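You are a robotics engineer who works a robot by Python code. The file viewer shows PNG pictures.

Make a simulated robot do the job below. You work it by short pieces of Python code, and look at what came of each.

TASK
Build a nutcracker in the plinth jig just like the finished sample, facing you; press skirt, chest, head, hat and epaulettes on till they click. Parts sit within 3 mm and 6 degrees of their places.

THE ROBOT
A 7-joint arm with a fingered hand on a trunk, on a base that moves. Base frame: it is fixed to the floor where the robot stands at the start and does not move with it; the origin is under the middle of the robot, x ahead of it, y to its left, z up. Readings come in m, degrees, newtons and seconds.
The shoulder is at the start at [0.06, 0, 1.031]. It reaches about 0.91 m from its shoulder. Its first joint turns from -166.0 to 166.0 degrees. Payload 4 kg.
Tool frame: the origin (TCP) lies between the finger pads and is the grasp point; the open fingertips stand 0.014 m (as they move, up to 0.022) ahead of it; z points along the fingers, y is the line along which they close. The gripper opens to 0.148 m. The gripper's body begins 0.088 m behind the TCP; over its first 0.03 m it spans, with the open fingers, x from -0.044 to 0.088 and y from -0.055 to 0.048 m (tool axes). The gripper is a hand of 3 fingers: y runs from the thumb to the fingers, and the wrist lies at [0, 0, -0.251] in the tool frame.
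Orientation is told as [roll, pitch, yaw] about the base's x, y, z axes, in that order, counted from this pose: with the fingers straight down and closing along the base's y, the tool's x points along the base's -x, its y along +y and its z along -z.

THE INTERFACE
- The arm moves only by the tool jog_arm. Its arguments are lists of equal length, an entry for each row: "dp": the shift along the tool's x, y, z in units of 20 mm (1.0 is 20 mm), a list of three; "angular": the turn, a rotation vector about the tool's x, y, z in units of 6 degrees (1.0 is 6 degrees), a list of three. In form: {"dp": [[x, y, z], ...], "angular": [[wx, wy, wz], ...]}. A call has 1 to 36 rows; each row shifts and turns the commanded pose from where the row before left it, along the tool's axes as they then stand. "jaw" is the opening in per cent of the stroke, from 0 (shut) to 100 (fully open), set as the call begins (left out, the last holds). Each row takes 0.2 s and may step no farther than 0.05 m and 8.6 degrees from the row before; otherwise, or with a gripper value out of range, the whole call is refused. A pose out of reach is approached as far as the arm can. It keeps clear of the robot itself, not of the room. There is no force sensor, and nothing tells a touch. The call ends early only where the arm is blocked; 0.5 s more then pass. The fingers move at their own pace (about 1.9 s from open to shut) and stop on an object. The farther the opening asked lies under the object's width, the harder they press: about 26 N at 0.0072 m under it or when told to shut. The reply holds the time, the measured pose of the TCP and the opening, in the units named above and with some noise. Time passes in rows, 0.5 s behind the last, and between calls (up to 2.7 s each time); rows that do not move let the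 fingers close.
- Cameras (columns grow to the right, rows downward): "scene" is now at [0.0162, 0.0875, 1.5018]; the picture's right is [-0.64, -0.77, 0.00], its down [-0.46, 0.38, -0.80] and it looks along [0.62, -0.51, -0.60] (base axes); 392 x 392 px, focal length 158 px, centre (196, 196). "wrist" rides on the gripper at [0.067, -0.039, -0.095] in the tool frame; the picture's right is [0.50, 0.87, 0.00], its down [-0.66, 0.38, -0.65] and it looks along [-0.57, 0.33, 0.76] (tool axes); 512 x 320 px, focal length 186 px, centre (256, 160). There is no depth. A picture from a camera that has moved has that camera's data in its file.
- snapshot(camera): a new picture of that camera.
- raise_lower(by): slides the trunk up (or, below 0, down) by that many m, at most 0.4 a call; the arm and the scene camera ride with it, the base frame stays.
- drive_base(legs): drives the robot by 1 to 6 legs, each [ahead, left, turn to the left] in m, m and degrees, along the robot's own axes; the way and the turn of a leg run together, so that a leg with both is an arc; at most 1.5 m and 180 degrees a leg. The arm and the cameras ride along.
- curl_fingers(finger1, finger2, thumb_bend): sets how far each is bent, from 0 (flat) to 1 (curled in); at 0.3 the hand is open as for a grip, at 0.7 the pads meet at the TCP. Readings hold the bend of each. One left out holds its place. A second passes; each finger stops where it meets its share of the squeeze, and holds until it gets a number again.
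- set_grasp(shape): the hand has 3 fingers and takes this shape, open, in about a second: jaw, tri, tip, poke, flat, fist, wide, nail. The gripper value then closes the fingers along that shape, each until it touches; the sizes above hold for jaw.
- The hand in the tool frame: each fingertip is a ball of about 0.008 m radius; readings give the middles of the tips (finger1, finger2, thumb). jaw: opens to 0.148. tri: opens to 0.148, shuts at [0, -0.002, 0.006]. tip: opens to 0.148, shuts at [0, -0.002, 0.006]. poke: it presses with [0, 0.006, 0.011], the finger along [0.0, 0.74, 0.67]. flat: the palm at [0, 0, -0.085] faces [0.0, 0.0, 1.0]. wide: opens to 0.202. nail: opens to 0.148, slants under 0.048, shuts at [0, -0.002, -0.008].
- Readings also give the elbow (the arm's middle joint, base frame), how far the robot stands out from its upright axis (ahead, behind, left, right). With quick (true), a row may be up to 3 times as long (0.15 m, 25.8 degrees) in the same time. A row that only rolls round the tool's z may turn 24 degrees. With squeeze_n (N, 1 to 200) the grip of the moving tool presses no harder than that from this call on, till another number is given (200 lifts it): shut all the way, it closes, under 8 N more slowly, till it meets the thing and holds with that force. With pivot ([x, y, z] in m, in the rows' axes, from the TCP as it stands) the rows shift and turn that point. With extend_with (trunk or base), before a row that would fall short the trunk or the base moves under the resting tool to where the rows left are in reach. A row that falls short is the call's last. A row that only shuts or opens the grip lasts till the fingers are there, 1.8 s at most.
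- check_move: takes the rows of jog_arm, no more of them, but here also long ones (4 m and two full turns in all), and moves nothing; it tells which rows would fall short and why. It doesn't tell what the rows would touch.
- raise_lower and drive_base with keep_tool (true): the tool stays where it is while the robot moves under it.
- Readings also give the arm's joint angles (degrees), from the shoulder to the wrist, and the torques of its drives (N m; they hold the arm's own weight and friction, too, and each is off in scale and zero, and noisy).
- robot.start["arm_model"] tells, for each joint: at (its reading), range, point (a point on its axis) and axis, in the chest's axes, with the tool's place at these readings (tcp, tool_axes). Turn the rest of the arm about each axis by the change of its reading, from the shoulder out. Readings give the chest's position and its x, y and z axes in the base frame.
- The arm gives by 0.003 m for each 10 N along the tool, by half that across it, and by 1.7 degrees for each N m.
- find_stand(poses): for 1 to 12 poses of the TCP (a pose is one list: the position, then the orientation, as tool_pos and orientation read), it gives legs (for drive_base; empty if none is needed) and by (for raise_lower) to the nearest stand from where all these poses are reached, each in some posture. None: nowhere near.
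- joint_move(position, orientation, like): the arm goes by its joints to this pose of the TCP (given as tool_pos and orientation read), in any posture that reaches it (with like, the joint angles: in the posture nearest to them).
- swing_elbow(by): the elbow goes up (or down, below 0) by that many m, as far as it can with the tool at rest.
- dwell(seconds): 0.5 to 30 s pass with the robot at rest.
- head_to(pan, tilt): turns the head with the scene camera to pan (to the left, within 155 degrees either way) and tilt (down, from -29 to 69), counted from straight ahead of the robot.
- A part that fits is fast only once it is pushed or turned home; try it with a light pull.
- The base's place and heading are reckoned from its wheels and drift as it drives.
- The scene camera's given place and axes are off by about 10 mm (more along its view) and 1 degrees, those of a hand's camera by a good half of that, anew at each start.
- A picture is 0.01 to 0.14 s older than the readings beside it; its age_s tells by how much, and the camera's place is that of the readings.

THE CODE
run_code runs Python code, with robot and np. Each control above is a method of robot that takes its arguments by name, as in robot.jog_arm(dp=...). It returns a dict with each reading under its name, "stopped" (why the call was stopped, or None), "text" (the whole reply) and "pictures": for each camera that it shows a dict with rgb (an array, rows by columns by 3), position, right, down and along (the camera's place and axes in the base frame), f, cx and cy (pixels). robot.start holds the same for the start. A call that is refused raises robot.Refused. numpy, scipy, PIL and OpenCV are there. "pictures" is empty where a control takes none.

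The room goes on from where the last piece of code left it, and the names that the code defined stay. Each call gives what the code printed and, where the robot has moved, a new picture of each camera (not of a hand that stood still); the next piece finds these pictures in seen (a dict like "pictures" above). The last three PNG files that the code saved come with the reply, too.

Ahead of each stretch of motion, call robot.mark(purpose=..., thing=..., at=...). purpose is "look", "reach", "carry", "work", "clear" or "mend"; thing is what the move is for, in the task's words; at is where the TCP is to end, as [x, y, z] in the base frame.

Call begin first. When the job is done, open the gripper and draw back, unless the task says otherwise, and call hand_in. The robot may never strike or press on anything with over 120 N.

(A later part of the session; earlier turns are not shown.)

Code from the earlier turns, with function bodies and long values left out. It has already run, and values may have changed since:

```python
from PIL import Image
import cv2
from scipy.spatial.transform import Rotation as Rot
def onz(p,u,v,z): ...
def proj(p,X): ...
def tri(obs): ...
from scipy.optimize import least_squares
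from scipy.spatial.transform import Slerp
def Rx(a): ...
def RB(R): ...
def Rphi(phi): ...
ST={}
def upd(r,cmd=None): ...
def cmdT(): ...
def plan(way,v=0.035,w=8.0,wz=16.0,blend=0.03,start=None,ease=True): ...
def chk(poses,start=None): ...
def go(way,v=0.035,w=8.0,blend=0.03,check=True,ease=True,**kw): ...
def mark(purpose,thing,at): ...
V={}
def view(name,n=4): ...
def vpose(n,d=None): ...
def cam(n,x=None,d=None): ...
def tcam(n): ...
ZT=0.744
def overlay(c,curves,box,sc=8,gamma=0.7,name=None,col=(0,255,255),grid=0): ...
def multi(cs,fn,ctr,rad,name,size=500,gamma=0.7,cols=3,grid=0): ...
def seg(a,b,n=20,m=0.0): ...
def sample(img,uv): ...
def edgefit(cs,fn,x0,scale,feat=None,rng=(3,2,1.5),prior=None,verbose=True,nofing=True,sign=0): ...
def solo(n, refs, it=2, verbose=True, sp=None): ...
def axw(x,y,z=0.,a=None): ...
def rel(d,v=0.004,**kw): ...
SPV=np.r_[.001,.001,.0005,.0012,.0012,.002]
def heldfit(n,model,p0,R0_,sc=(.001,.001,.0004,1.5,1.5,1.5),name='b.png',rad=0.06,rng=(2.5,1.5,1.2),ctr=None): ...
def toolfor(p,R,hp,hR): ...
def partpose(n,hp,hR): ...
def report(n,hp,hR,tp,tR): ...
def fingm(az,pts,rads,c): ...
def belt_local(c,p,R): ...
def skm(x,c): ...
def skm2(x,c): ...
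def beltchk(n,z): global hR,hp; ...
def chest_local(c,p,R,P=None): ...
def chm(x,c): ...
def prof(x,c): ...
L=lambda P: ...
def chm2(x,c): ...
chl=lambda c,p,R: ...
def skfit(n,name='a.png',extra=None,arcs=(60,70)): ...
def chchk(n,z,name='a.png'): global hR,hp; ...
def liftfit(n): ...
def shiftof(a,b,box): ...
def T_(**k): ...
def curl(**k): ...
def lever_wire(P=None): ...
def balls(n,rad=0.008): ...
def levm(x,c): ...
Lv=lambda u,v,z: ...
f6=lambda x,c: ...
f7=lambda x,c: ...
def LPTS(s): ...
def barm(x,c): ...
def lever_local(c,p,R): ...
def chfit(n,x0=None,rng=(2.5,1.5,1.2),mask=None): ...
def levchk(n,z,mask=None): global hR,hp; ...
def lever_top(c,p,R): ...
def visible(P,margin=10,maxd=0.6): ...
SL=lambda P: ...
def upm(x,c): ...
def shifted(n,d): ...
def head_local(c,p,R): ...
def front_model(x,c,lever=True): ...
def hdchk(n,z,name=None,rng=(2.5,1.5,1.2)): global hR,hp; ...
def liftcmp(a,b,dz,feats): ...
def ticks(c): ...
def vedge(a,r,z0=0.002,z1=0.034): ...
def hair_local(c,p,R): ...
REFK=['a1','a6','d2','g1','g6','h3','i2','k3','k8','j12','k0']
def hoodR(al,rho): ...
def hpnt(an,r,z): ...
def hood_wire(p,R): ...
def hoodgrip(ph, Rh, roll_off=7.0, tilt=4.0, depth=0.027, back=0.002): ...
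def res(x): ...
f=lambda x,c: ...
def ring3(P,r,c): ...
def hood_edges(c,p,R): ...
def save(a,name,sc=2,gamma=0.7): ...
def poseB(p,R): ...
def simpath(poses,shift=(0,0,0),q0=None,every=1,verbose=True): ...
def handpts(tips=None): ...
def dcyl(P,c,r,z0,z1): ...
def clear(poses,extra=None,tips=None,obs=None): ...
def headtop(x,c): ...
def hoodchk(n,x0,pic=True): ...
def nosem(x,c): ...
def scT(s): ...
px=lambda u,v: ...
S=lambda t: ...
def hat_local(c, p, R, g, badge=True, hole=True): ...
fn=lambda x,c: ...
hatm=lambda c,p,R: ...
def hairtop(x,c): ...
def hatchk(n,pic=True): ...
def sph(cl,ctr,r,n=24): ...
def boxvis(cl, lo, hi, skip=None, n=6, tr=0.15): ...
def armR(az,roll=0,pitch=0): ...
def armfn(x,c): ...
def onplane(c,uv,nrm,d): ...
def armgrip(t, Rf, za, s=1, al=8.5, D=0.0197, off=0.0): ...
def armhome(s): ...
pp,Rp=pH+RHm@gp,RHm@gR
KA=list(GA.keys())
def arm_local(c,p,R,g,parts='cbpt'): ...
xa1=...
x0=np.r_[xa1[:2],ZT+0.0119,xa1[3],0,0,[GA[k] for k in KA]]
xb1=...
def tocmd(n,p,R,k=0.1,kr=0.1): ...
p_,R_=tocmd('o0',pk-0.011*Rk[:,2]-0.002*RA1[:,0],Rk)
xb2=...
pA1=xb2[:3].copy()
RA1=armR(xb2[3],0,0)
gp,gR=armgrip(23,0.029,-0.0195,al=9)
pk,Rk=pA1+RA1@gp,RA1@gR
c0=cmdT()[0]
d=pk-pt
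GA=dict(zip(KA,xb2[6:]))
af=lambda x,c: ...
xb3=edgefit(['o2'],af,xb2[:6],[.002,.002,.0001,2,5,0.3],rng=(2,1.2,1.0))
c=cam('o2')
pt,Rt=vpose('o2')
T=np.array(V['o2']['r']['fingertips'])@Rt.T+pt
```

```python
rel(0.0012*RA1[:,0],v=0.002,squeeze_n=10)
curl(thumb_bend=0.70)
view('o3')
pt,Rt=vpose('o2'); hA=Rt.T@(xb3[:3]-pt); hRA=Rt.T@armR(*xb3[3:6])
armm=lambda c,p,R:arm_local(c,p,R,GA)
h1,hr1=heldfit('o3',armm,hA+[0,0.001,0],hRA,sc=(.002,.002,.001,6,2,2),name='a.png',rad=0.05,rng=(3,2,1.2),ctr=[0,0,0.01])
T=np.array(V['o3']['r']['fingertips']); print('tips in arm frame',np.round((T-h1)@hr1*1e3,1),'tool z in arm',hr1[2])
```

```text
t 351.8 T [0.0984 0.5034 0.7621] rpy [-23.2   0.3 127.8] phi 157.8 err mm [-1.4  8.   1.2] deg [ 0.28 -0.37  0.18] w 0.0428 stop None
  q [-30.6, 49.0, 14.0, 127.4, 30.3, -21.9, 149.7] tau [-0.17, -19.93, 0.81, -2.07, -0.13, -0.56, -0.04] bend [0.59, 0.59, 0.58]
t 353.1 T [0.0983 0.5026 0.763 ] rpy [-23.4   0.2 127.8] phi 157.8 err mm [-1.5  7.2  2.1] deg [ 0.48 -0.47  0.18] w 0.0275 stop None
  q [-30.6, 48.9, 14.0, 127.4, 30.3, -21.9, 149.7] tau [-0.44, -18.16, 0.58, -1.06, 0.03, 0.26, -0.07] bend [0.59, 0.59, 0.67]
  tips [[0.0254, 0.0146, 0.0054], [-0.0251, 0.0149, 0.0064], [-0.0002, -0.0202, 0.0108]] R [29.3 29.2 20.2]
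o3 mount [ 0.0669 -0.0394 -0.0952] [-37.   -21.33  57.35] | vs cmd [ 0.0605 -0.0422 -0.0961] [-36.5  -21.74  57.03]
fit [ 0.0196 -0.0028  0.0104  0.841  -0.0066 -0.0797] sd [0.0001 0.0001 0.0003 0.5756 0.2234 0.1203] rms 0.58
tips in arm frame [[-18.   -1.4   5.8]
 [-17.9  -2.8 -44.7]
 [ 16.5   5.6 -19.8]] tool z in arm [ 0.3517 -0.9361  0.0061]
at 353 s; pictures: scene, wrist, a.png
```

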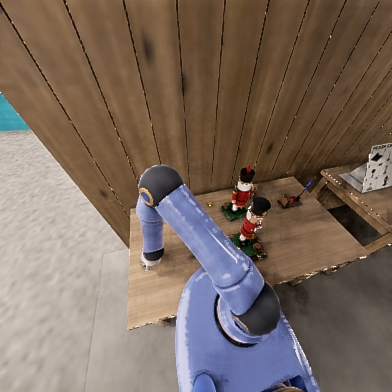

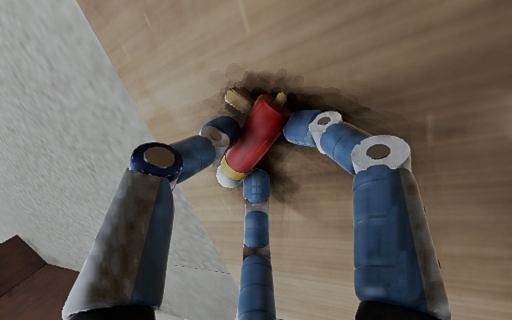

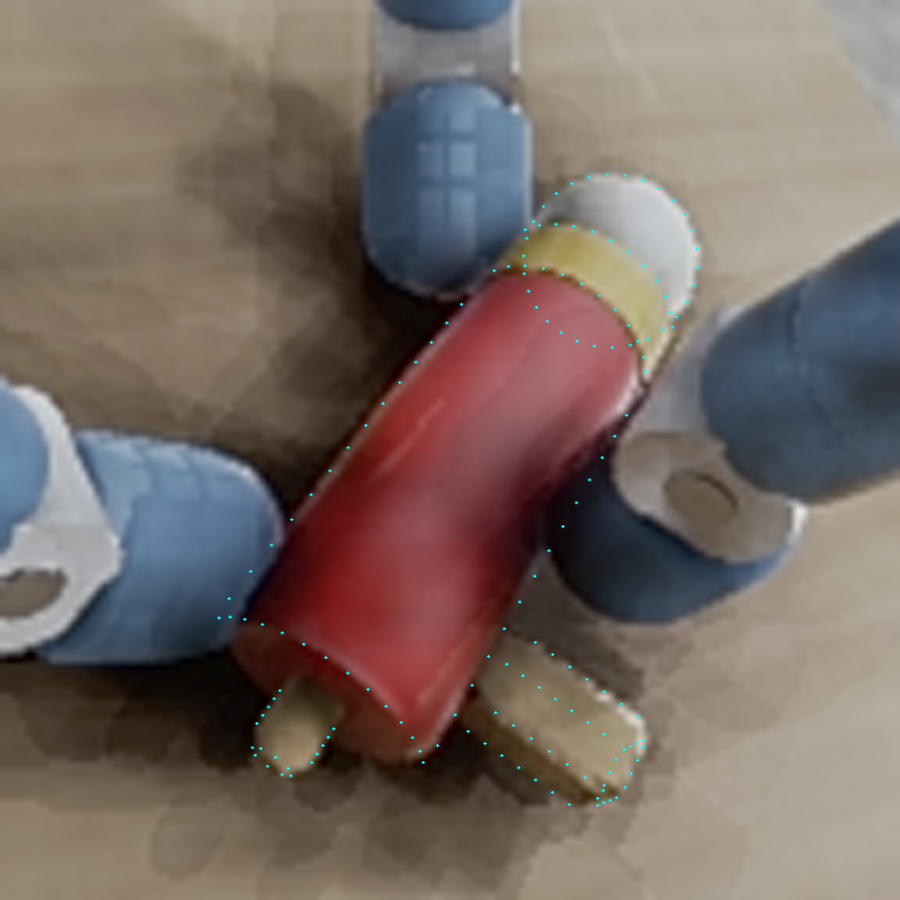

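```python
mark('carry','plain arm',pp)
rel([0,0,0.04],v=0.012)
view('o4')
h2,hr2=heldfit('o4',armm,h1,hr1,sc=(.002,.002,.002,8,2,2),name='a.png',rad=0.05,rng=(3,2,1.2),ctr=[0,0,0.01])
T=np.array(V['o4']['r']['fingertips']); print(T,'tips in arm frame',np.round((T-h2)@hr2*1e3,1),'tool z in arm',hr2[2])
```

```text
t 354.5 T [0.0979 0.5032 0.803 ] rpy [-23.3   0.1 127.7] phi 157.7 err mm [-1.9  7.8  2.1] deg [ 0.49 -0.33  0.08] w 0.0244 stop None
  q [-32.6, 41.2, 12.1, 129.7, 34.4, -16.5, 147.6] tau [-0.42, -19.32, 0.36, -2.58, -0.03, -0.45, -0.07] bend [0.57, 0.57, 0.69]
o4 mount [ 0.0674 -0.0397 -0.0933] [-37.02 -21.22  57.28] | vs cmd [ 0.0605 -0.0427 -0.0941] [-36.62 -21.67  57.09]
fit [  0.018   -0.0021   0.0133 -11.9805  -2.8497   1.1739] sd [0.0002 0.0002 0.0004 0.5956 0.3469 0.1719] rms 0.72
[[ 0.025   0.02    0.0071]
 [-0.0249  0.0211  0.0074]
 [-0.0003 -0.0106  0.0054]] tips in arm frame [[-22.   -6.2   7.3]
 [-22.5 -10.  -42.5]
 [  3.   10.2 -18.9]] tool z in arm [ 0.5382 -0.8411  0.0531]
at 354 s; pictures: scene, wrist, a.png
```

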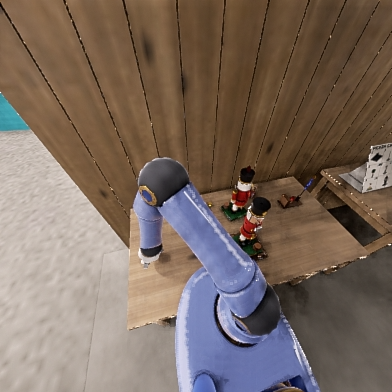

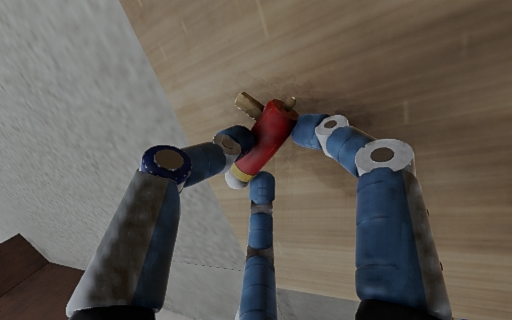

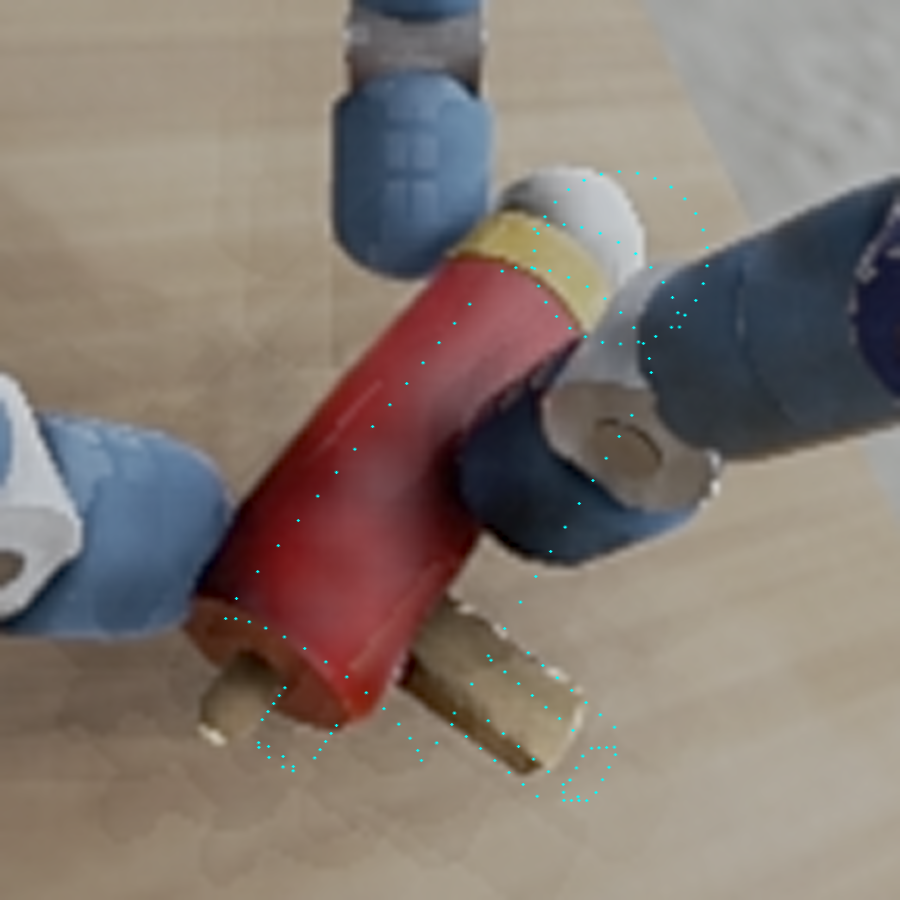

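```python
c=tcam('o4')
overlay(c,[],(190,120,310,245),8,name='b.png',grid=10)
best=None
for y0 in(0.004,0.007):
  for ro in(-10,0,10,20):
    h,hr=heldfit('o4',armm,np.array([0.0196,y0,0.008]),Rx(ro)@hr1,sc=(.002,.003,.003,10,2,2),name=None,rng=(3,2,1.5,1.2))
    print(y0,ro,'->',h,hr[2],np.round((T-h)@hr*1e3,1).tolist())
```

```text
fit [ 0.0184  0.0047  0.0135  9.8813 -0.8117  0.5713] sd [0.0002 0.0001 0.0003 0.7799 0.2517 0.1834] rms 0.67
0.004 -10 -> [0.0184 0.0047 0.0135] [ 0.3537 -0.9351  0.0211] [[-16.6, 0.7, 6.6], [-17.6, -1.1, -43.3], [11.4, 12.5, -19.0]]
fit [ 0.0184  0.0047  0.0135  0.0386 -0.897   0.5111] sd [0.0002 0.0001 0.0003 0.7758 0.2588 0.1694] rms 0.66
0.004 0 -> [0.0184 0.0047 0.0136] [ 0.3511 -0.9361  0.0218] [[-16.6, 0.8, 6.6], [-17.6, -1.0, -43.3], [11.4, 12.6, -19.0]]
fit [ 0.0185  0.0046  0.0133  8.0444 -0.6678  0.5335] sd [0.0002 0.0001 0.0003 0.8725 0.259  0.1556] rms 0.66
0.004 10 -> [0.0185 0.0046 0.0133] [ 0.0445 -0.9988  0.0181] [[-15.6, 5.6, 6.5], [-17.0, 4.3, -43.4], [14.7, 8.2, -19.1]]
fit [ 0.0187  0.0044  0.0129  1.298  -0.497   0.3366] sd [0.0002 0.0001 0.0003 0.7721 0.2614 0.1498] rms 0.62
0.004 20 -> [0.0187 0.0044 0.013 ] [-0.0123 -0.9998  0.0145] [[-15.5, 6.1, 6.3], [-16.8, 5.1, -43.6], [15.0, 7.1, -19.1]]
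fit [ 0.0167  0.0093  0.0134 14.3897  1.7002  4.1758] sd [0.0002 0.0002 0.0005 0.8382 0.3493 0.2066] rms 0.76
0.007 -10 -> [0.0167 0.0093 0.0134] [ 0.2782 -0.9604 -0.0141] [[-11.4, 3.1, 9.2], [-16.2, 2.1, -40.5], [15.5, 13.1, -18.3]]
fit [0.0162 0.0091 0.0146 2.1919 0.318  3.8896] sd [0.0002 0.0002 0.0005 0.8243 0.3618 0.1853] rms 0.72
0.007 0 -> [0.0162 0.0091 0.0146] [ 0.3155 -0.9489  0.0019] [[-12.1, 3.9, 9.5], [-16.3, 2.1, -40.2], [14.7, 14.6, -17.8]]
fit [ 0.0175  0.0081  0.0127 -5.121   0.9621  3.3996] sd [0.0002 0.0002 0.0005 0.79   0.3509 0.1629] rms 0.71
0.007 10 -> [0.0175 0.0081 0.0127] [ 0.2703 -0.9627 -0.0133] [[-12.5, 2.2, 8.2], [-16.4, 1.4, -41.5], [14.9, 12.0, -18.8]]
fit [0.0182 0.0079 0.0114 3.1393 1.5963 2.8157] sd [0.0002 0.0001 0.0004 0.6237 0.2968 0.1588] rms 0.72
0.007 20 -> [0.0182 0.0079 0.0114] [-0.045  -0.9988 -0.0208] [[-11.6, 4.7, 7.4], [-15.0, 5.6, -42.4], [17.9, 5.6, -19.3]]
at 354 s; pictures: b.png
```

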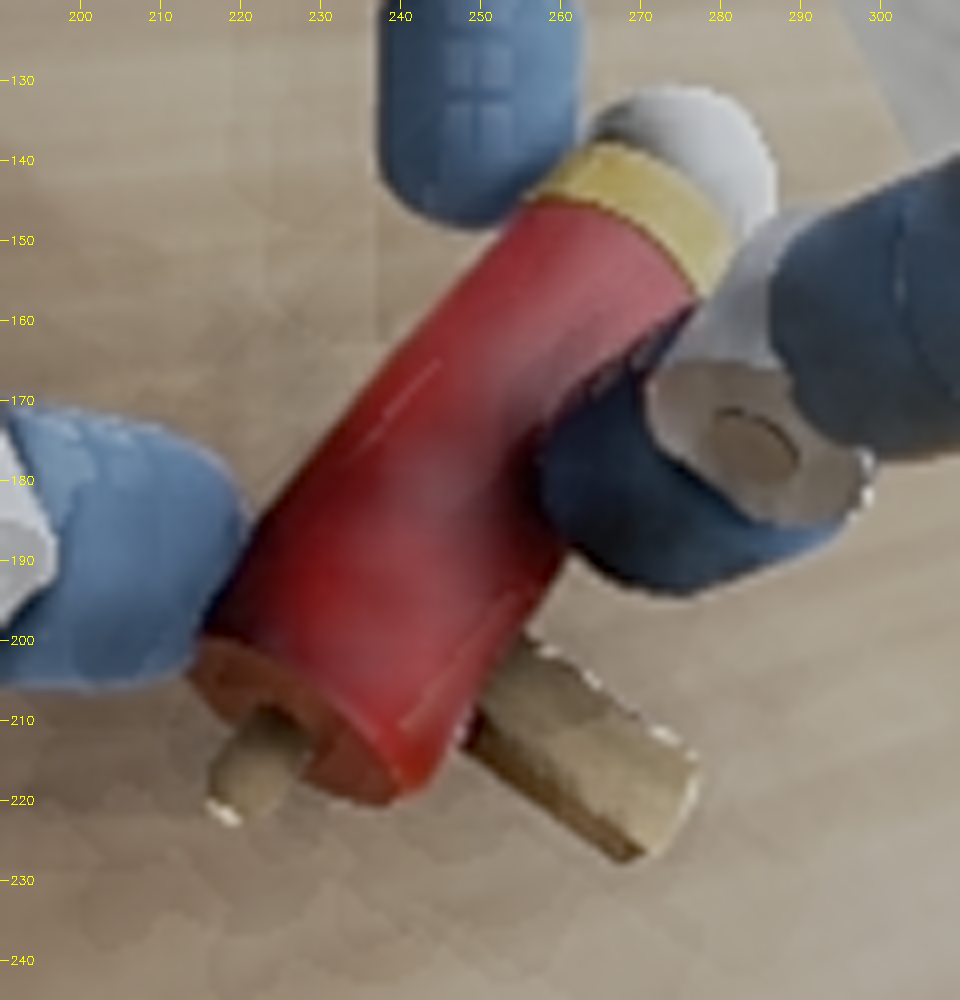

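```python
sols=[heldfit('o4',armm,np.array([0.0196,0.004,0.010]),Rx(ro)@hr1,sc=(.002,.003,.003,10,2,2),name=None,rng=(3,2,1.5,1.2)) for ro in(0,22)]
ims=[overlay(c,armm(c,*s_),(205,175,290,240),9) for s_ in sols]
Image.fromarray(np.hstack(ims)).save('a.png')
for s_ in sols: print(s_[0],s_[1][2])
view('o4b'); print(V['o4b']['r']['fingertips'],shiftof('o4','o4b',(215,195,280,230)))
```

```text
fit [ 0.0184  0.0047  0.0135  0.0806 -0.8808  0.5169] sd [0.0001 0.0001 0.0003 0.7744 0.2591 0.1709] rms 0.65
fit [ 0.0188  0.0043  0.0127 -0.163  -0.3545  0.4001] sd [0.0002 0.0001 0.0003 0.7409 0.2399 0.1396] rms 0.62
[0.0184 0.0047 0.0135] [ 0.3504 -0.9364  0.0215]
[0.0188 0.0043 0.0127] [-0.0217 -0.9997  0.0119]
o4b mount [ 0.0674 -0.0397 -0.0933] [-37.02 -21.22  57.28] | vs cmd [ 0.0605 -0.0427 -0.0941] [-36.62 -21.67  57.09]
[[0.025, 0.02, 0.0071], [-0.0249, 0.0211, 0.0074], [-0.0003, -0.0106, 0.0054]] [ 0.0007 -0.0028]
at 354 s; pictures: a.png
```

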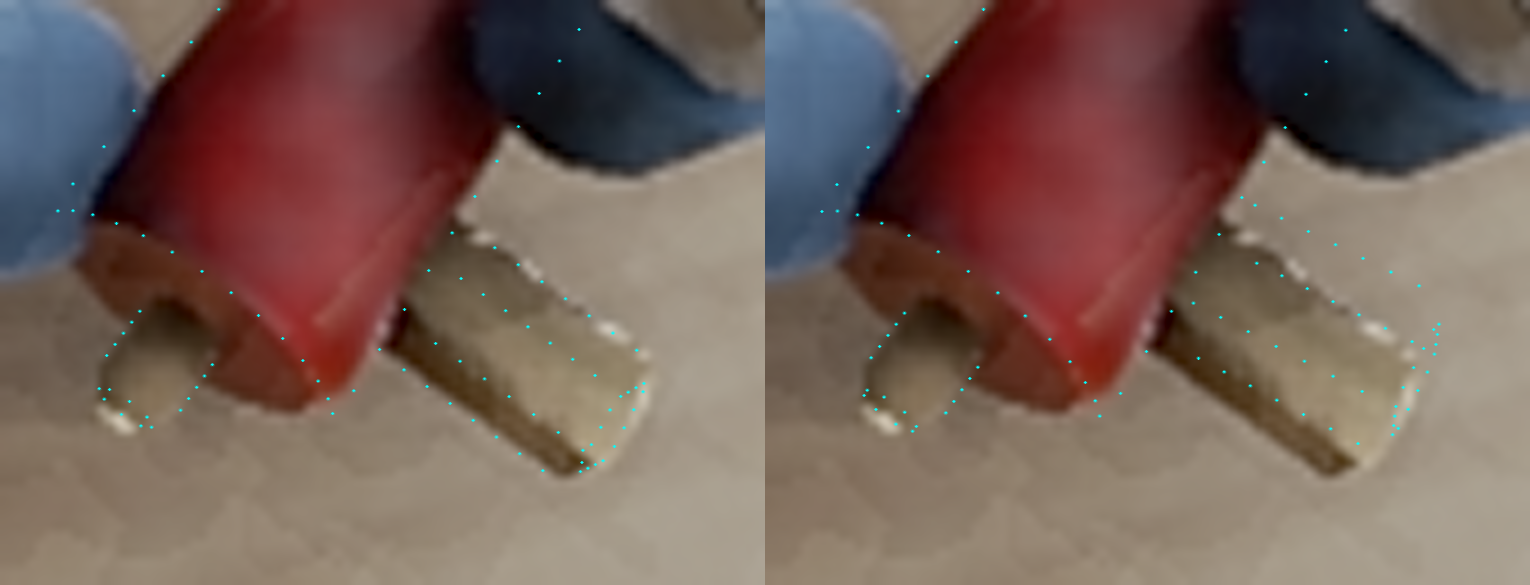

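```python
hA,hRA=sols[0]
r=robot.dwell(seconds=2); upd(r,(ST['cp'],ST['cR'])); print(r['fingertips'],r['bend'])
view('o5')
for box in((212,198,246,226),(250,200,280,230),(262,128,290,150)): print(shiftof('o4','o5',box))
h,hr=heldfit('o5',armm,hA,hRA,sc=(.001,.001,.001,3,2,2),name=None,rng=(2,1.5,1.2)); print((h-hA)*1e3)
```

```text
[[0.025, 0.02, 0.0071], [-0.0249, 0.0211, 0.0074], [-0.0003, -0.0106, 0.0054]] [0.57, 0.57, 0.69]
o5 mount [ 0.0674 -0.0396 -0.0933] [-37.03 -21.2   57.3 ] | vs cmd [ 0.0605 -0.0425 -0.0941] [-36.63 -21.65  57.11]
[0.0248 0.0279]
[-0.0018 -0.0032]
[0.0006 0.0174]
fit [ 0.0183  0.0047  0.0137 -0.1038 -0.1179  0.0381] sd [0.0001 0.0001 0.0003 0.7493 0.2453 0.1656] rms 0.63
[-0.0988  0.0752  0.1769]
at 356 s; pictures: scene, wrist
```

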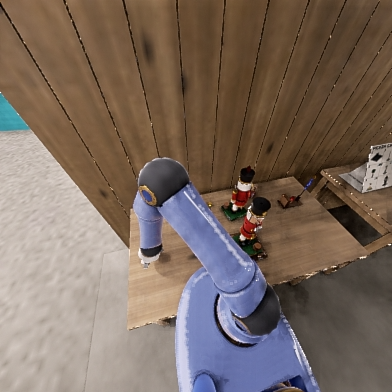

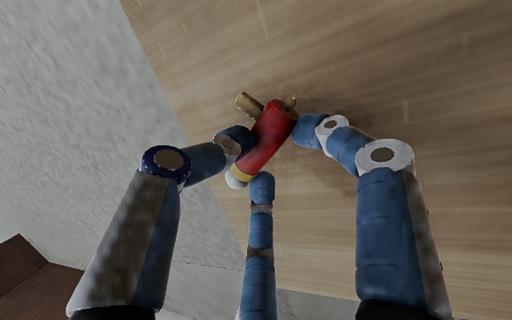

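```python
pH,RHm=armhome(1)
pre=pH-0.027*RHm[:,0]
pp,Rp=toolfor(pre,RHm,hA,hRA); print(pp)
c0,R1=cmdT()
Rm=Slerp([0,1],Rot.from_matrix([Rphi(-150),Rp]))
way2=[((0.085,0.33,1.05),Rphi(-183)),((0.06,0.08,1.165),Rphi(-152)),((0.045,-0.085,1.13),Rm(0.4).as_matrix()),(pp+[-0.003,-0.02,0.05],Rp),(pp,Rp)]
ps2=plan(way2,v=0.03,w=6); AW=np.vstack(armm(tcam('o4'),hA,hRA)); AW=np.c_[AW,0*AW[:,0]]
clear(ps2,AW); print(len(ps2),chk(ps2))
mark('carry','plain arm',toolfor(pH,RHm,hA,hRA)[0])
go(way2,v=0.03,w=6)
view('o6'); print(ST['r']['fingertips'])
c=cam('o6'); p_,R_=partpose('o6',hA,hRA)
def holew(s,w=0.0046,z=0.9573,r=0.035,dx=0.): 
    Q=[axw(dx+a*w,-s*np.sqrt(r*r-w*w),z+b*w) for a,b in((1,1),(1,-1),(-1,-1),(-1,1))]; return [seg(Q[i],Q[(i+1)%4],6) for i in range(4)]
overlay(c,armm(c,p_,R_)+holew(1),(0,0,512,320),2.6,name='a.png');
```

```text
[ 0.0441 -0.0584  0.9386]
   body (0.0095, 38, [0.022, -0.023, 0.023])
   head (0.0148, 37, [0.022, -0.023, 0.025])
   beard (0.0284, 38, [-0.001, -0.032, -0.02])
   handle (0.0433, 38, [0.016, -0.022, 0.027])
   sample (0.1221, 38, [0.023, -0.02, 0.027])
   sample top (0.1231, 23, [0.037, 0.006, 0.016])
   hat (0.0315, 34, [0.022, -0.024, 0.022])
39 every row is in reach
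t 365.1 T [ 0.0468 -0.0507  0.9369] rpy [173.9  88.2  15.5] phi 45.5 err mm [ 2.6  7.8 -1.7] deg [ 0.52 -0.4   0.42] w 0.0242 stop None
  q [-46.6, -84.0, -128.2, 118.9, 29.0, 48.7, -54.5] tau [-0.06, 17.9, 4.42, 1.58, 0.43, 1.25, 0.01] bend [0.57, 0.57, 0.68]
o6 mount [ 0.0666 -0.038  -0.0928] [-36.96 -21.39  57.38] | vs cmd [ 0.0642 -0.0432 -0.0885] [-36.25 -21.22  57.77]
[[0.0259, 0.0202, 0.0067], [-0.0249, 0.0211, 0.0074], [-0.0002, -0.0089, 0.0049]]
at 365 s; pictures: scene, wrist, a.png
```

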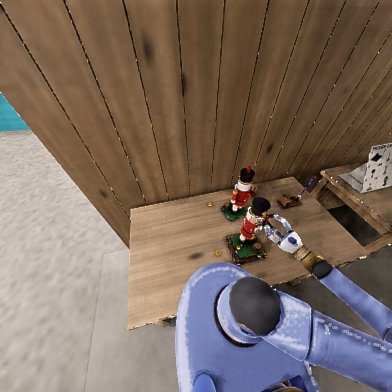

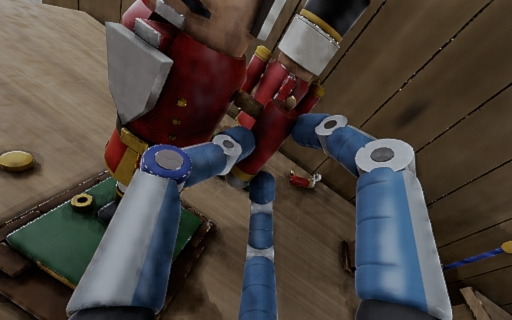

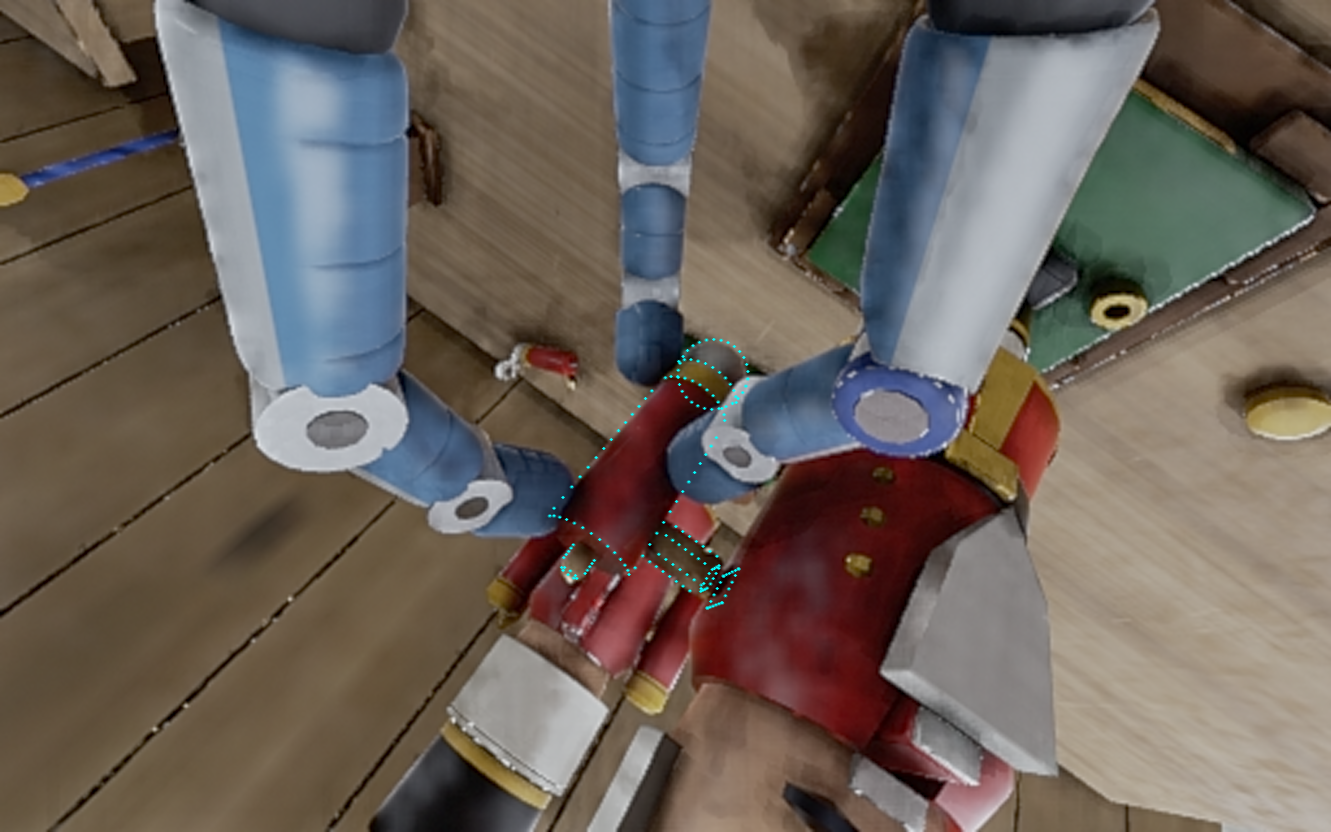

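```python
print(ST['r']['text'])
solo('o6',REFK+['n5','n10','m0'],it=3,sp=SPV*3)
h,hr=heldfit('o6',armm,hA,hRA,sc=(.001,.001,.001,3,2,2),name=None,rng=(2,1.5,1.2)); print((h-hA)*1e3)
c=cam('o6'); p_,R_=partpose('o6',h,hr)
overlay(c,[],(230,180,330,280),10,name='a.png',gamma=0.5)
overlay(c,armm(c,p_,R_)+holew(1),(230,180,330,280),10,name='b.png',gamma=0.5)
report('o6',h,hr,pH,RHm)
multi(['m7'],lambda c:holew(1),axw(0,-0.035,0.9573),0.02,'c.png',size=700,gamma=0.5)
```

```text
time_s: 365.1
tool_pos: [0.5216, -0.501, 0.9369]
orientation: [173.9, 88.2, -2.3]
grip_width: 0.0242
shape: fingers
bend: [0.57, 0.57, 0.68]
fingertips: [[0.0259, 0.0202, 0.0067], [-0.0249, 0.0211, 0.0074], [-0.0002, -0.0089, 0.0049]]
joint angles: [-46.6, -84.0, -128.2, 118.9, 29.0, 48.7, -54.5]
joint torques: [-0.06, 17.9, 4.42, 1.58, 0.43, 1.25, 0.01]
elbow: [0.0665, -0.3652, 1.1259]
joints allow a turn about the tool's z of: [240.0, -110.0]
trunk travel left (down, up): [-0.548, 0.042]
robot x, y, heading: [0.2877, -0.1582, -17.2]
stands out: [0.353, 0.328, 0.32, 0.414]
chest position: [0.2863, -0.1558, 1.1126]
chest axes: [[0.9552, -0.296, 0.0001], [0.296, 0.9552, 0.0001], [-0.0001, 0.0, 1.0]]
head pan, tilt: [-15.0, 48.0]
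o6 matches [('a1', 47), ('a6', 36), ('d2', 54), ('g1', 20), ('g6', 51), ('h3', 19), ('i2', 43), ('k3', 52), ('k8', 45), ('j12', 41), ('k0', 47), ('n5', 61), ('n10', 23), ('m0', 32)] d [-1.71  0.47  1.02] [ 0.01 -0.14 -0.22] rms 0.14 pose [ 0.0462 -0.0501  0.9377]
fit [ 0.0195  0.0041  0.0124  2.6256  1.1562 -0.5519] sd [0.0002 0.0001 0.0003 0.7097 0.2831 0.179 ] rms 0.73
[ 1.0834 -0.5319 -1.1638]
part at [ 0.0586 -0.0497  0.9576] need mm [-0.9 18.8 -0.3] deg [-0.38  1.78 -2.84] tips (array([0.0004, 0.0168]), np.float64(0.02569593197445565))
at 365 s; pictures: a.png, b.png, c.png
```

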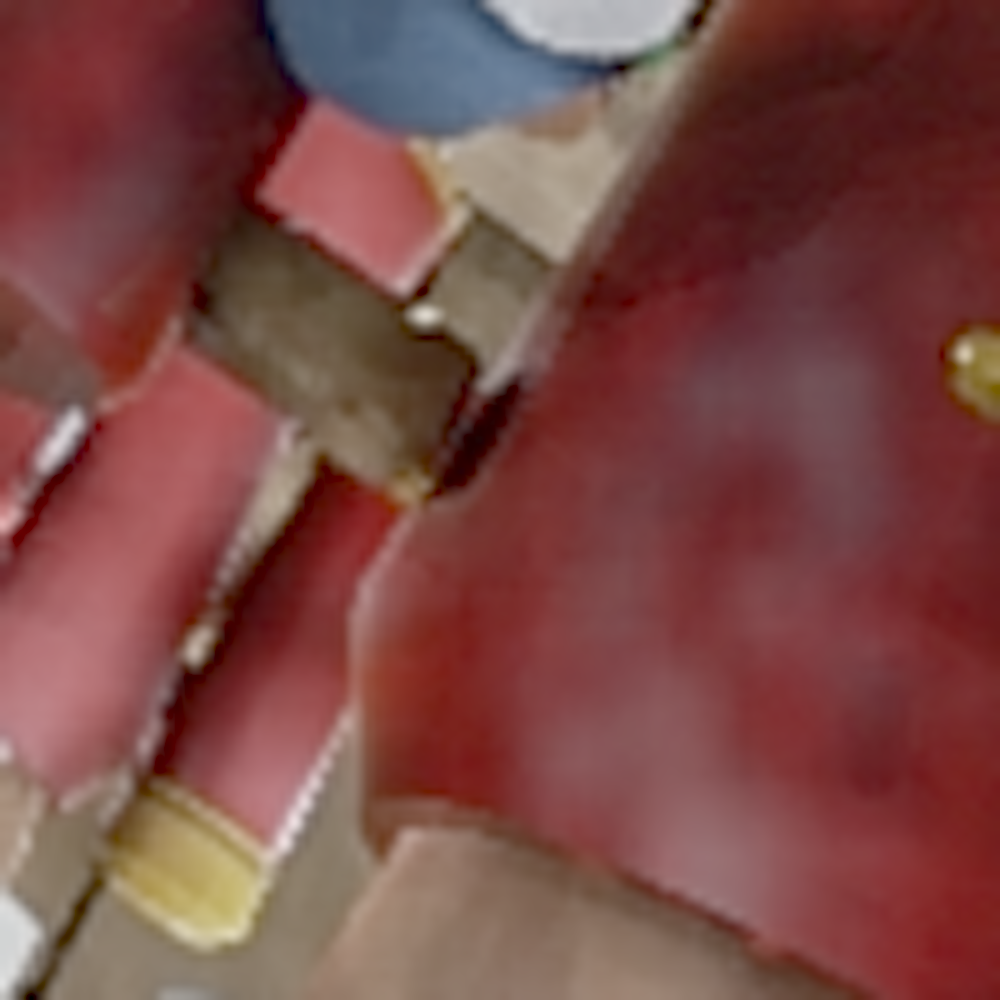

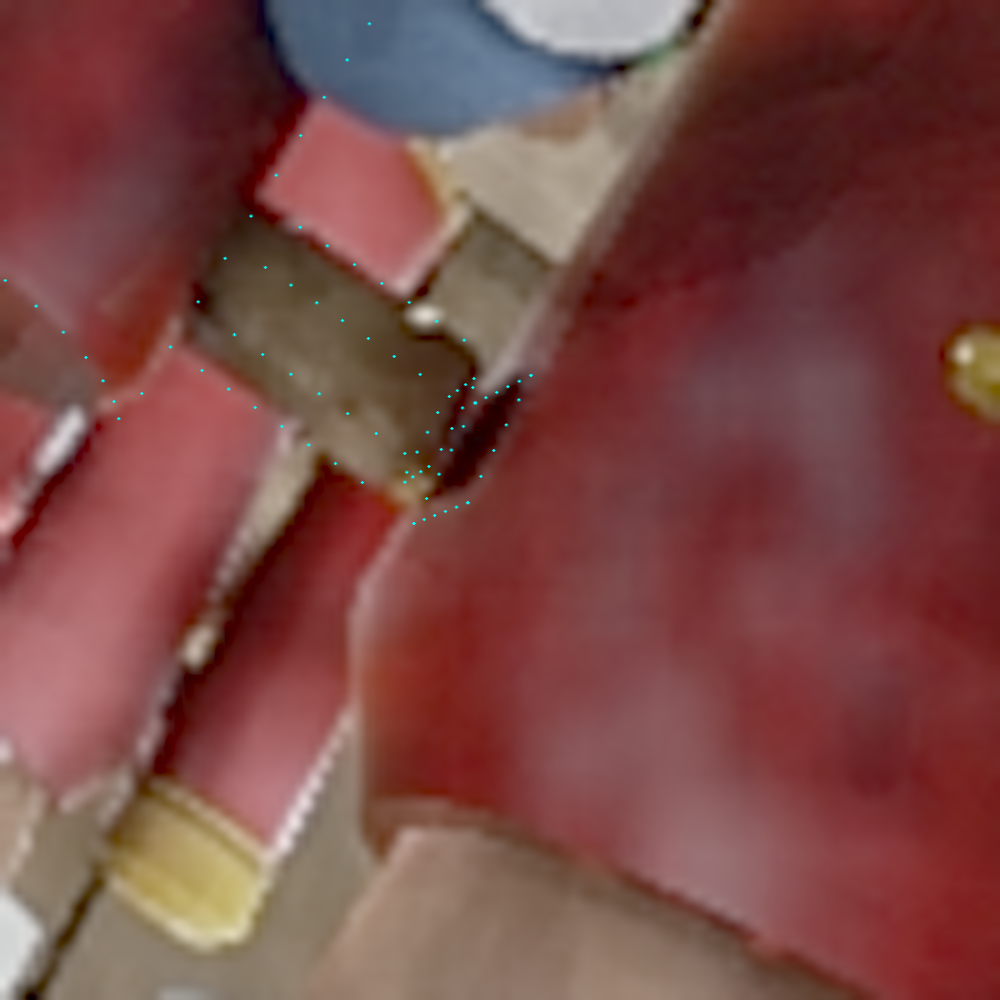

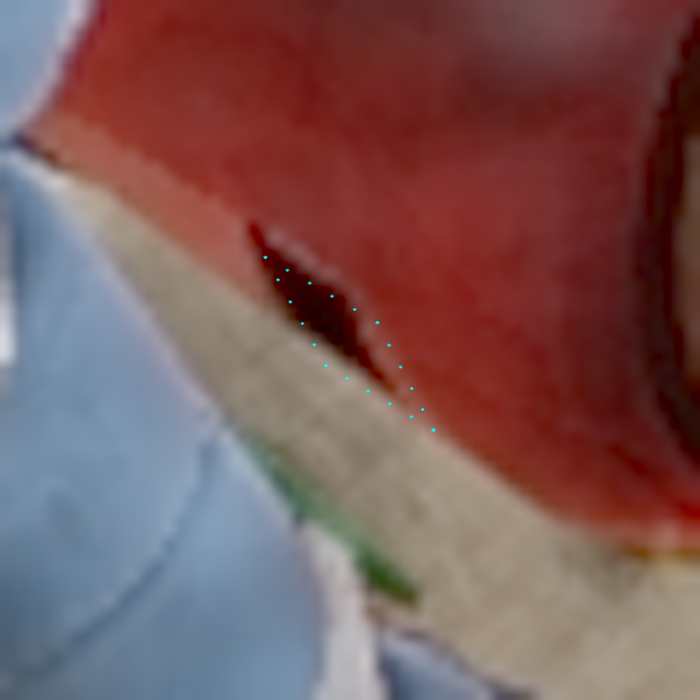

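```python
hA=np.array([0.0195,0.0042,0.0125]); hRA=Slerp([0,1],Rot.from_matrix([hRA,hr]))(0.6).as_matrix()
def figchk(n,ref,boxes=None):
    out={}
    for k,(P,h_) in (boxes or FE3).items():
        u=np.round(proj(cam(ref),P)).astype(int); box=(u[0]-h_[0],u[1]-h_[1],u[0]+h_[0],min(u[1]+h_[1],318))
        pr=proj(cam(n),P)-proj(cam(ref),P)
        x0,y0,x1,y1=box; A=np.sqrt(np.maximum(V[ref]['rgb'],0)+4).astype(np.float32); B=np.sqrt(np.maximum(V[n]['rgb'],0)+4).astype(np.float32)
        g=np.stack(np.meshgrid(np.arange(x0,x1)+.5,np.arange(y0,y1)+.5),-1); A=cv2.GaussianBlur(A,(0,0),0.8);B=cv2.GaussianBlur(B,(0,0),0.8)
        a=sample(A,g); a=a-a.mean((0,1))
        def f(s_):
            b=sample(B,g+pr+s_); b=b-b.mean((0,1)); return (a/a.std()-b/b.std()).ravel()
        s0=min(([i,j] for i in np.arange(-4,4.1,1) for j in np.arange(-4,4.1,1)),key=lambda s_:(f(np.array(s_))**2).sum())
        o=least_squares(f,np.array(s0,float),jac=lambda s_:np.stack([(f(s_+e)-f(s_-e))/0.2 for e in np.eye(2)*0.1],1))
        c_=cam(n); z=(P-c_['position'])@c_['along']; d=(o.x[0]*c_['right']+o.x[1]*c_['down'])*z/c_['f']
        print('  ',k,'px',np.round(o.x,2),'mm',np.round(d*1e3,1))
print(onz(cam('o6'),859/2.6,565/2.6,0.945))
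FE3={'button':(axw(-0.0345,0,0.9435),(7,7)),'beard':(axw(-0.0445,-0.014,0.967),(9,9)),'hair':(axw(-0.009,-0.032,0.993),(9,7)),'socket':(axw(-0.028,0.048,0.7865),(12,10))}
overlay(cam('o6'),[P for P,h_ in FE3.values()],(230,90,460,320),4,name='c.png')
p_,R_=partpose('o6',hA,hRA); tip=p_+R_[:,0]*0.029; print('tip',tip,'hole',axw(0,-0.035,0.9573))
dR=Rot.from_rotvec(np.radians([-0.2,1.1,-1.3])).as_matrix()
c0,R1=cmdT(); pt=vpose('o6')[0]
want=axw(0,-0.0375,0.9572)-tip; print(want)
c1=c0+want+(dR-np.eye(3))@(pt-tip); R2=dR@R1
go([(c1,R2),(c1+0.006*RHm[:,0],R2)],v=0.0015,w=0.7,blend=0.0003)
def armchk(n,s=1,box=(230,180,330,280)):
    solo(n,REFK+['n5','n10','o6'],it=2,sp=SPV*3,verbose=False); print('d',np.round(V[n]['d'][:3]*1e3,1))
    h,hr=heldfit(n,armm,hA,hRA,sc=(.0005,.001,.001,3,2,2),name=None,rng=(2,1.5,1.2)); print('in hand',np.round((h-hA)*1e3,1),ST['r']['fingertips'])
    c=cam(n); p_,R_=partpose(n,h,hr)
    overlay(c,[],box,10,name='a.png',gamma=0.5); overlay(c,armm(c,p_,R_)+holew(s),box,10,name='b.png',gamma=0.5)
    report(n,h,hr,pH,RHm); return h,hr
view('o7'); armchk('o7'); figchk('o7','o6')
```

```text
[0.0321 0.0002 0.945 ]
tip [ 0.0575 -0.0207  0.9578] hole [ 0.0575 -0.0179  0.9573]
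[ 0.      0.0003 -0.0006]
t 366.8 T [ 0.0454 -0.0444  0.9348] rpy [-176.1   89.3   24. ] phi 54.0 err mm [ 2.3  7.6 -3.5] deg [ 0.55 -0.4   0.22] w 0.0242 stop None
  q [-46.6, -81.7, -130.1, 121.7, 33.0, 47.0, -58.7] tau [-0.08, 17.14, 4.0, 1.35, 0.39, 1.36, -0.03] bend [0.57, 0.57, 0.68]
o7 mount [ 0.0676 -0.0395 -0.0946] [-36.95 -21.37  57.26] | vs cmd [ 0.0635 -0.0451 -0.0906] [-36.41 -21.11  57.74]
d [-0.5  0.7  1.6]
fit [ 0.0195  0.0045  0.0126  1.3874  0.7607 -0.0934] sd [0.0002 0.0002 0.0004 0.7339 0.293  0.1618] rms 0.73
in hand [-0.   0.3  0.1] [[0.0259, 0.0202, 0.0067], [-0.0249, 0.0211, 0.0074], [-0.0002, -0.0089, 0.0049]]
part at [ 0.0582 -0.0433  0.9564] need mm [-0.5 12.4  0.9] deg [-0.43  0.86 -1.77] tips (array([0.0004, 0.0168]), np.float64(0.02569593197445565))
   button px [-2.2  -1.91] mm [-0.1 -1.5 -0.1]
   beard px [1.72 1.19] mm [ 0.   0.9 -0. ]
   hair px [0.08 0.26] mm [0.1 0.1 0.1]
   socket px [ 0.02 -0.14] mm [-0.1 -0.1 -0.1]
at 367 s; pictures: scene, wrist, c.png, a.png, b.png
```

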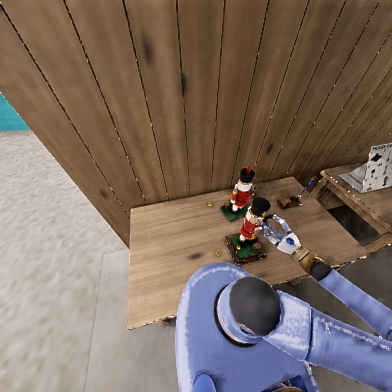

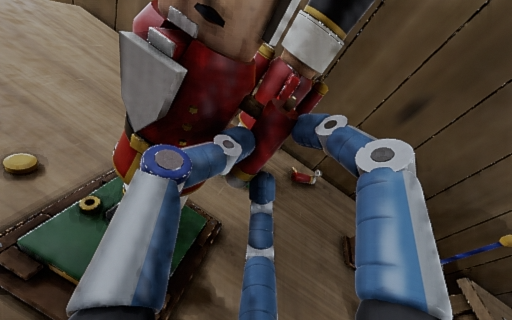

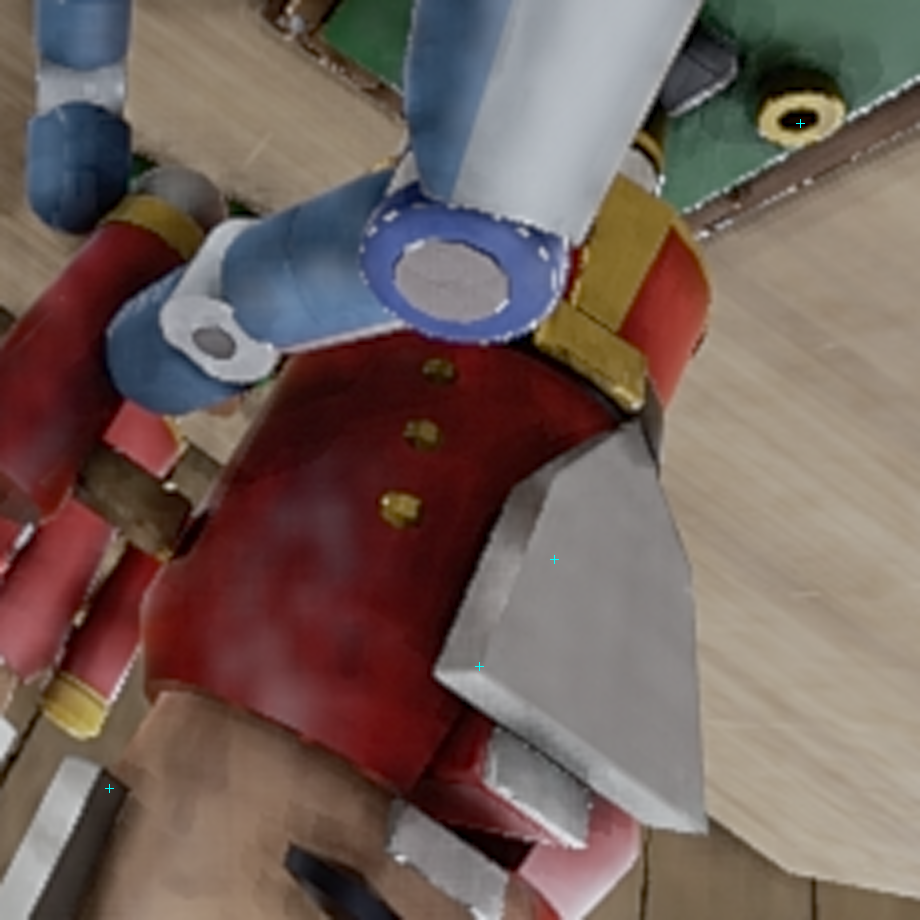

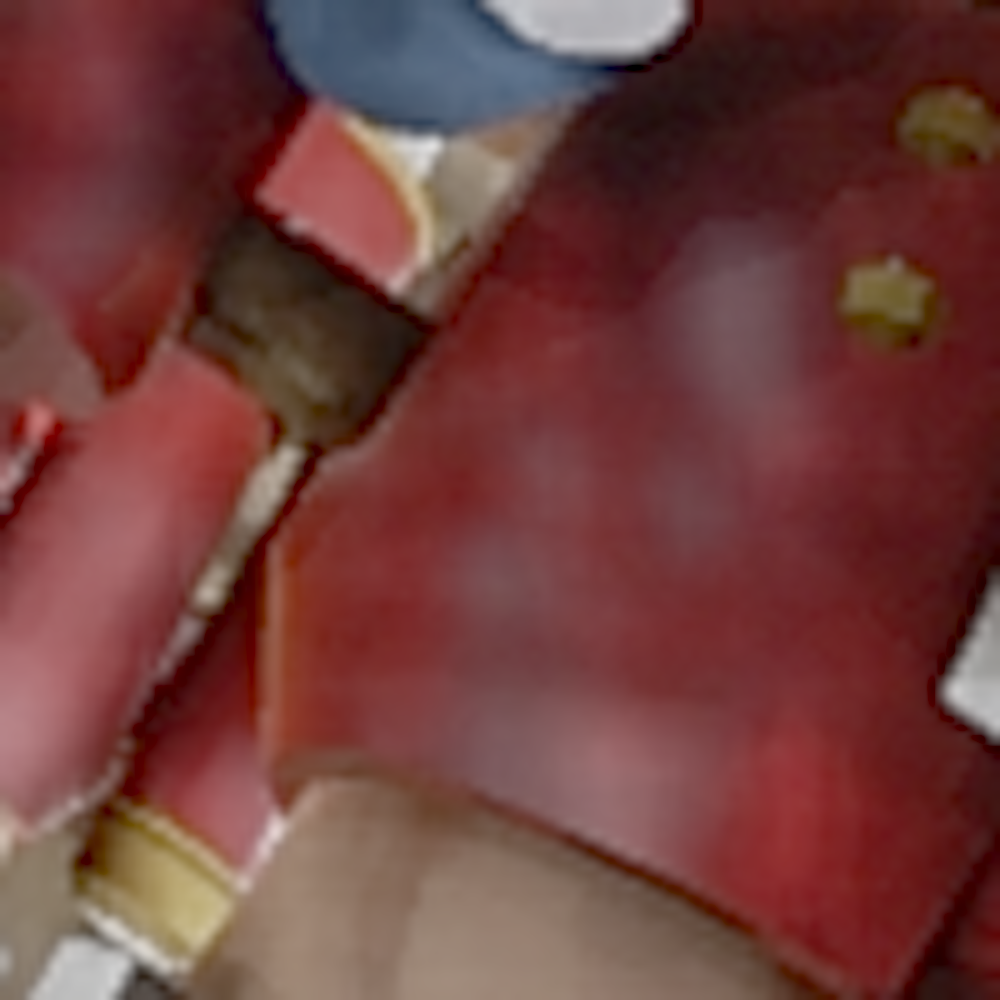

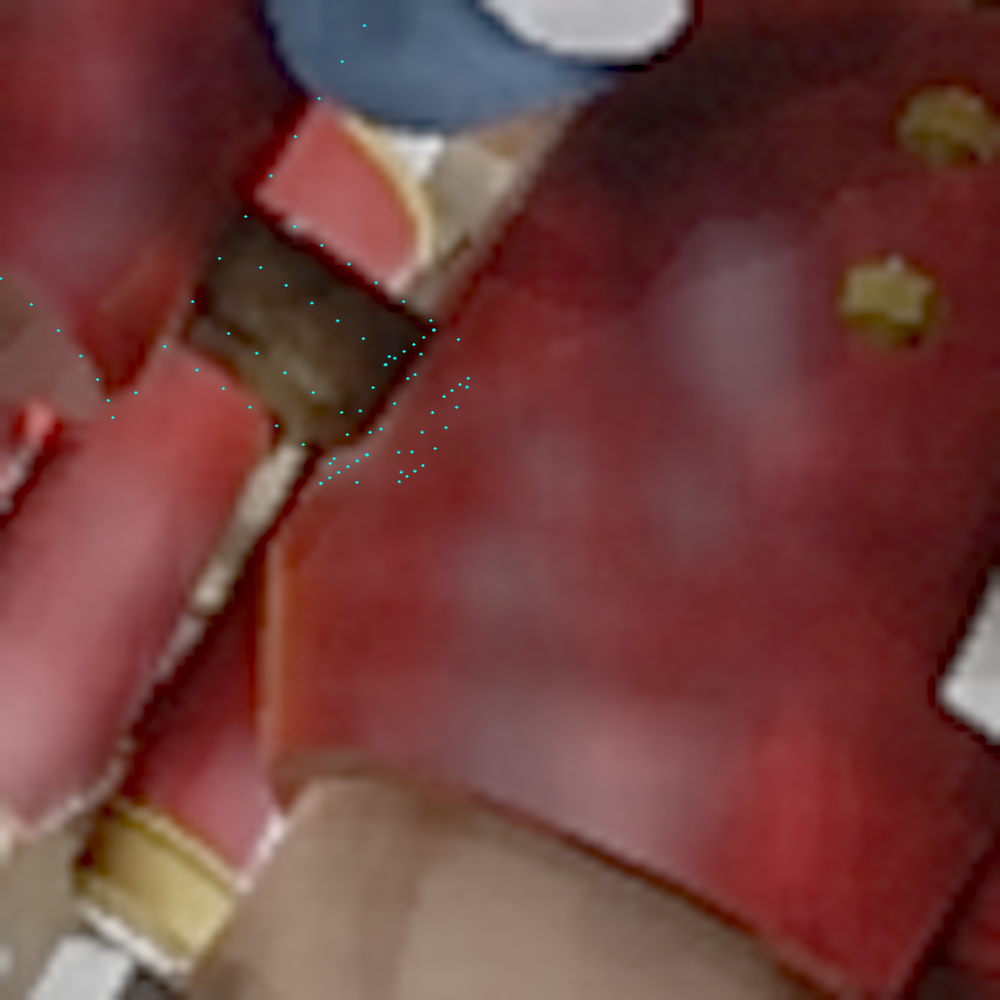

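```python
FE3={'button':(onz(cam('o7'),319,209.8,0.9445),(7,7)),'hair':(axw(-0.009,-0.032,0.993),(9,7)),'socket':(axw(-0.028,0.048,0.7865),(12,10))}
bt=tri([cam('o6'),cam('o7')],[(330.2,216.8),(319,209.8)]) if False else None
# button on the chest's surface
o=least_squares(lambda z:proj(cam('o7'),axw(-0.0352*np.cos(z[0]),-0.0352*np.sin(z[0]),z[1]))-[319,209.8],[0.6,0.945]); BT=axw(-0.0352*np.cos(o.x[0]),-0.0352*np.sin(o.x[0]),o.x[1]); print(o.x,BT)
FE3['button']=(BT,(7,7))
rel(0.0088*RHm[:,0]+[0,0,0.0003],v=0.0015)
view('o8'); armchk('o8',box=(220,150,330,260)); figchk('o8','o7')
```

```text
[0.5668 0.9473] [ 0.0276 -0.0022  0.9473]
t 368.6 T [ 0.0441 -0.0359  0.9366] rpy [-179.1   89.4   21. ] phi 51.0 err mm [ 1.2  7.2 -2. ] deg [ 0.48 -0.32  0.22] w 0.0242 stop None
  q [-45.9, -81.7, -130.1, 123.4, 33.0, 46.0, -59.3] tau [-0.13, 16.56, 4.02, 1.73, 0.42, 1.69, -0.03] bend [0.57, 0.56, 0.68]
o8 mount [ 0.067  -0.0401 -0.0927] [-36.89 -21.35  57.32] | vs cmd [ 0.0645 -0.0457 -0.0898] [-36.4  -21.16  57.73]
d [-1.   0.1  1.5]
fit [ 0.0195  0.0044  0.0122  0.7391  0.9547 -0.4529] sd [0.0002 0.0002 0.0004 1.0422 0.2787 0.1563] rms 0.63
in hand [-0.   0.2 -0.3] [[0.0249, 0.0204, 0.0078], [-0.0257, 0.0209, 0.0069], [-0.0002, -0.0089, 0.0049]]
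part at [ 0.0568 -0.0349  0.9577] need mm [ 0.9  4.  -0.4] deg [-0.11  1.13 -1.12] tips (array([-0.0004,  0.0167]), np.float64(0.025606858114367522))
   button px [0.02 1.31] mm [0.3 0.4 0.5]
   hair px [-2.69  4.88] mm [1.6 0.3 2.3]
   socket px [0.09 0.05] mm [ 0.   0.1 -0. ]
at 369 s; pictures: scene, wrist, a.png, b.png
```

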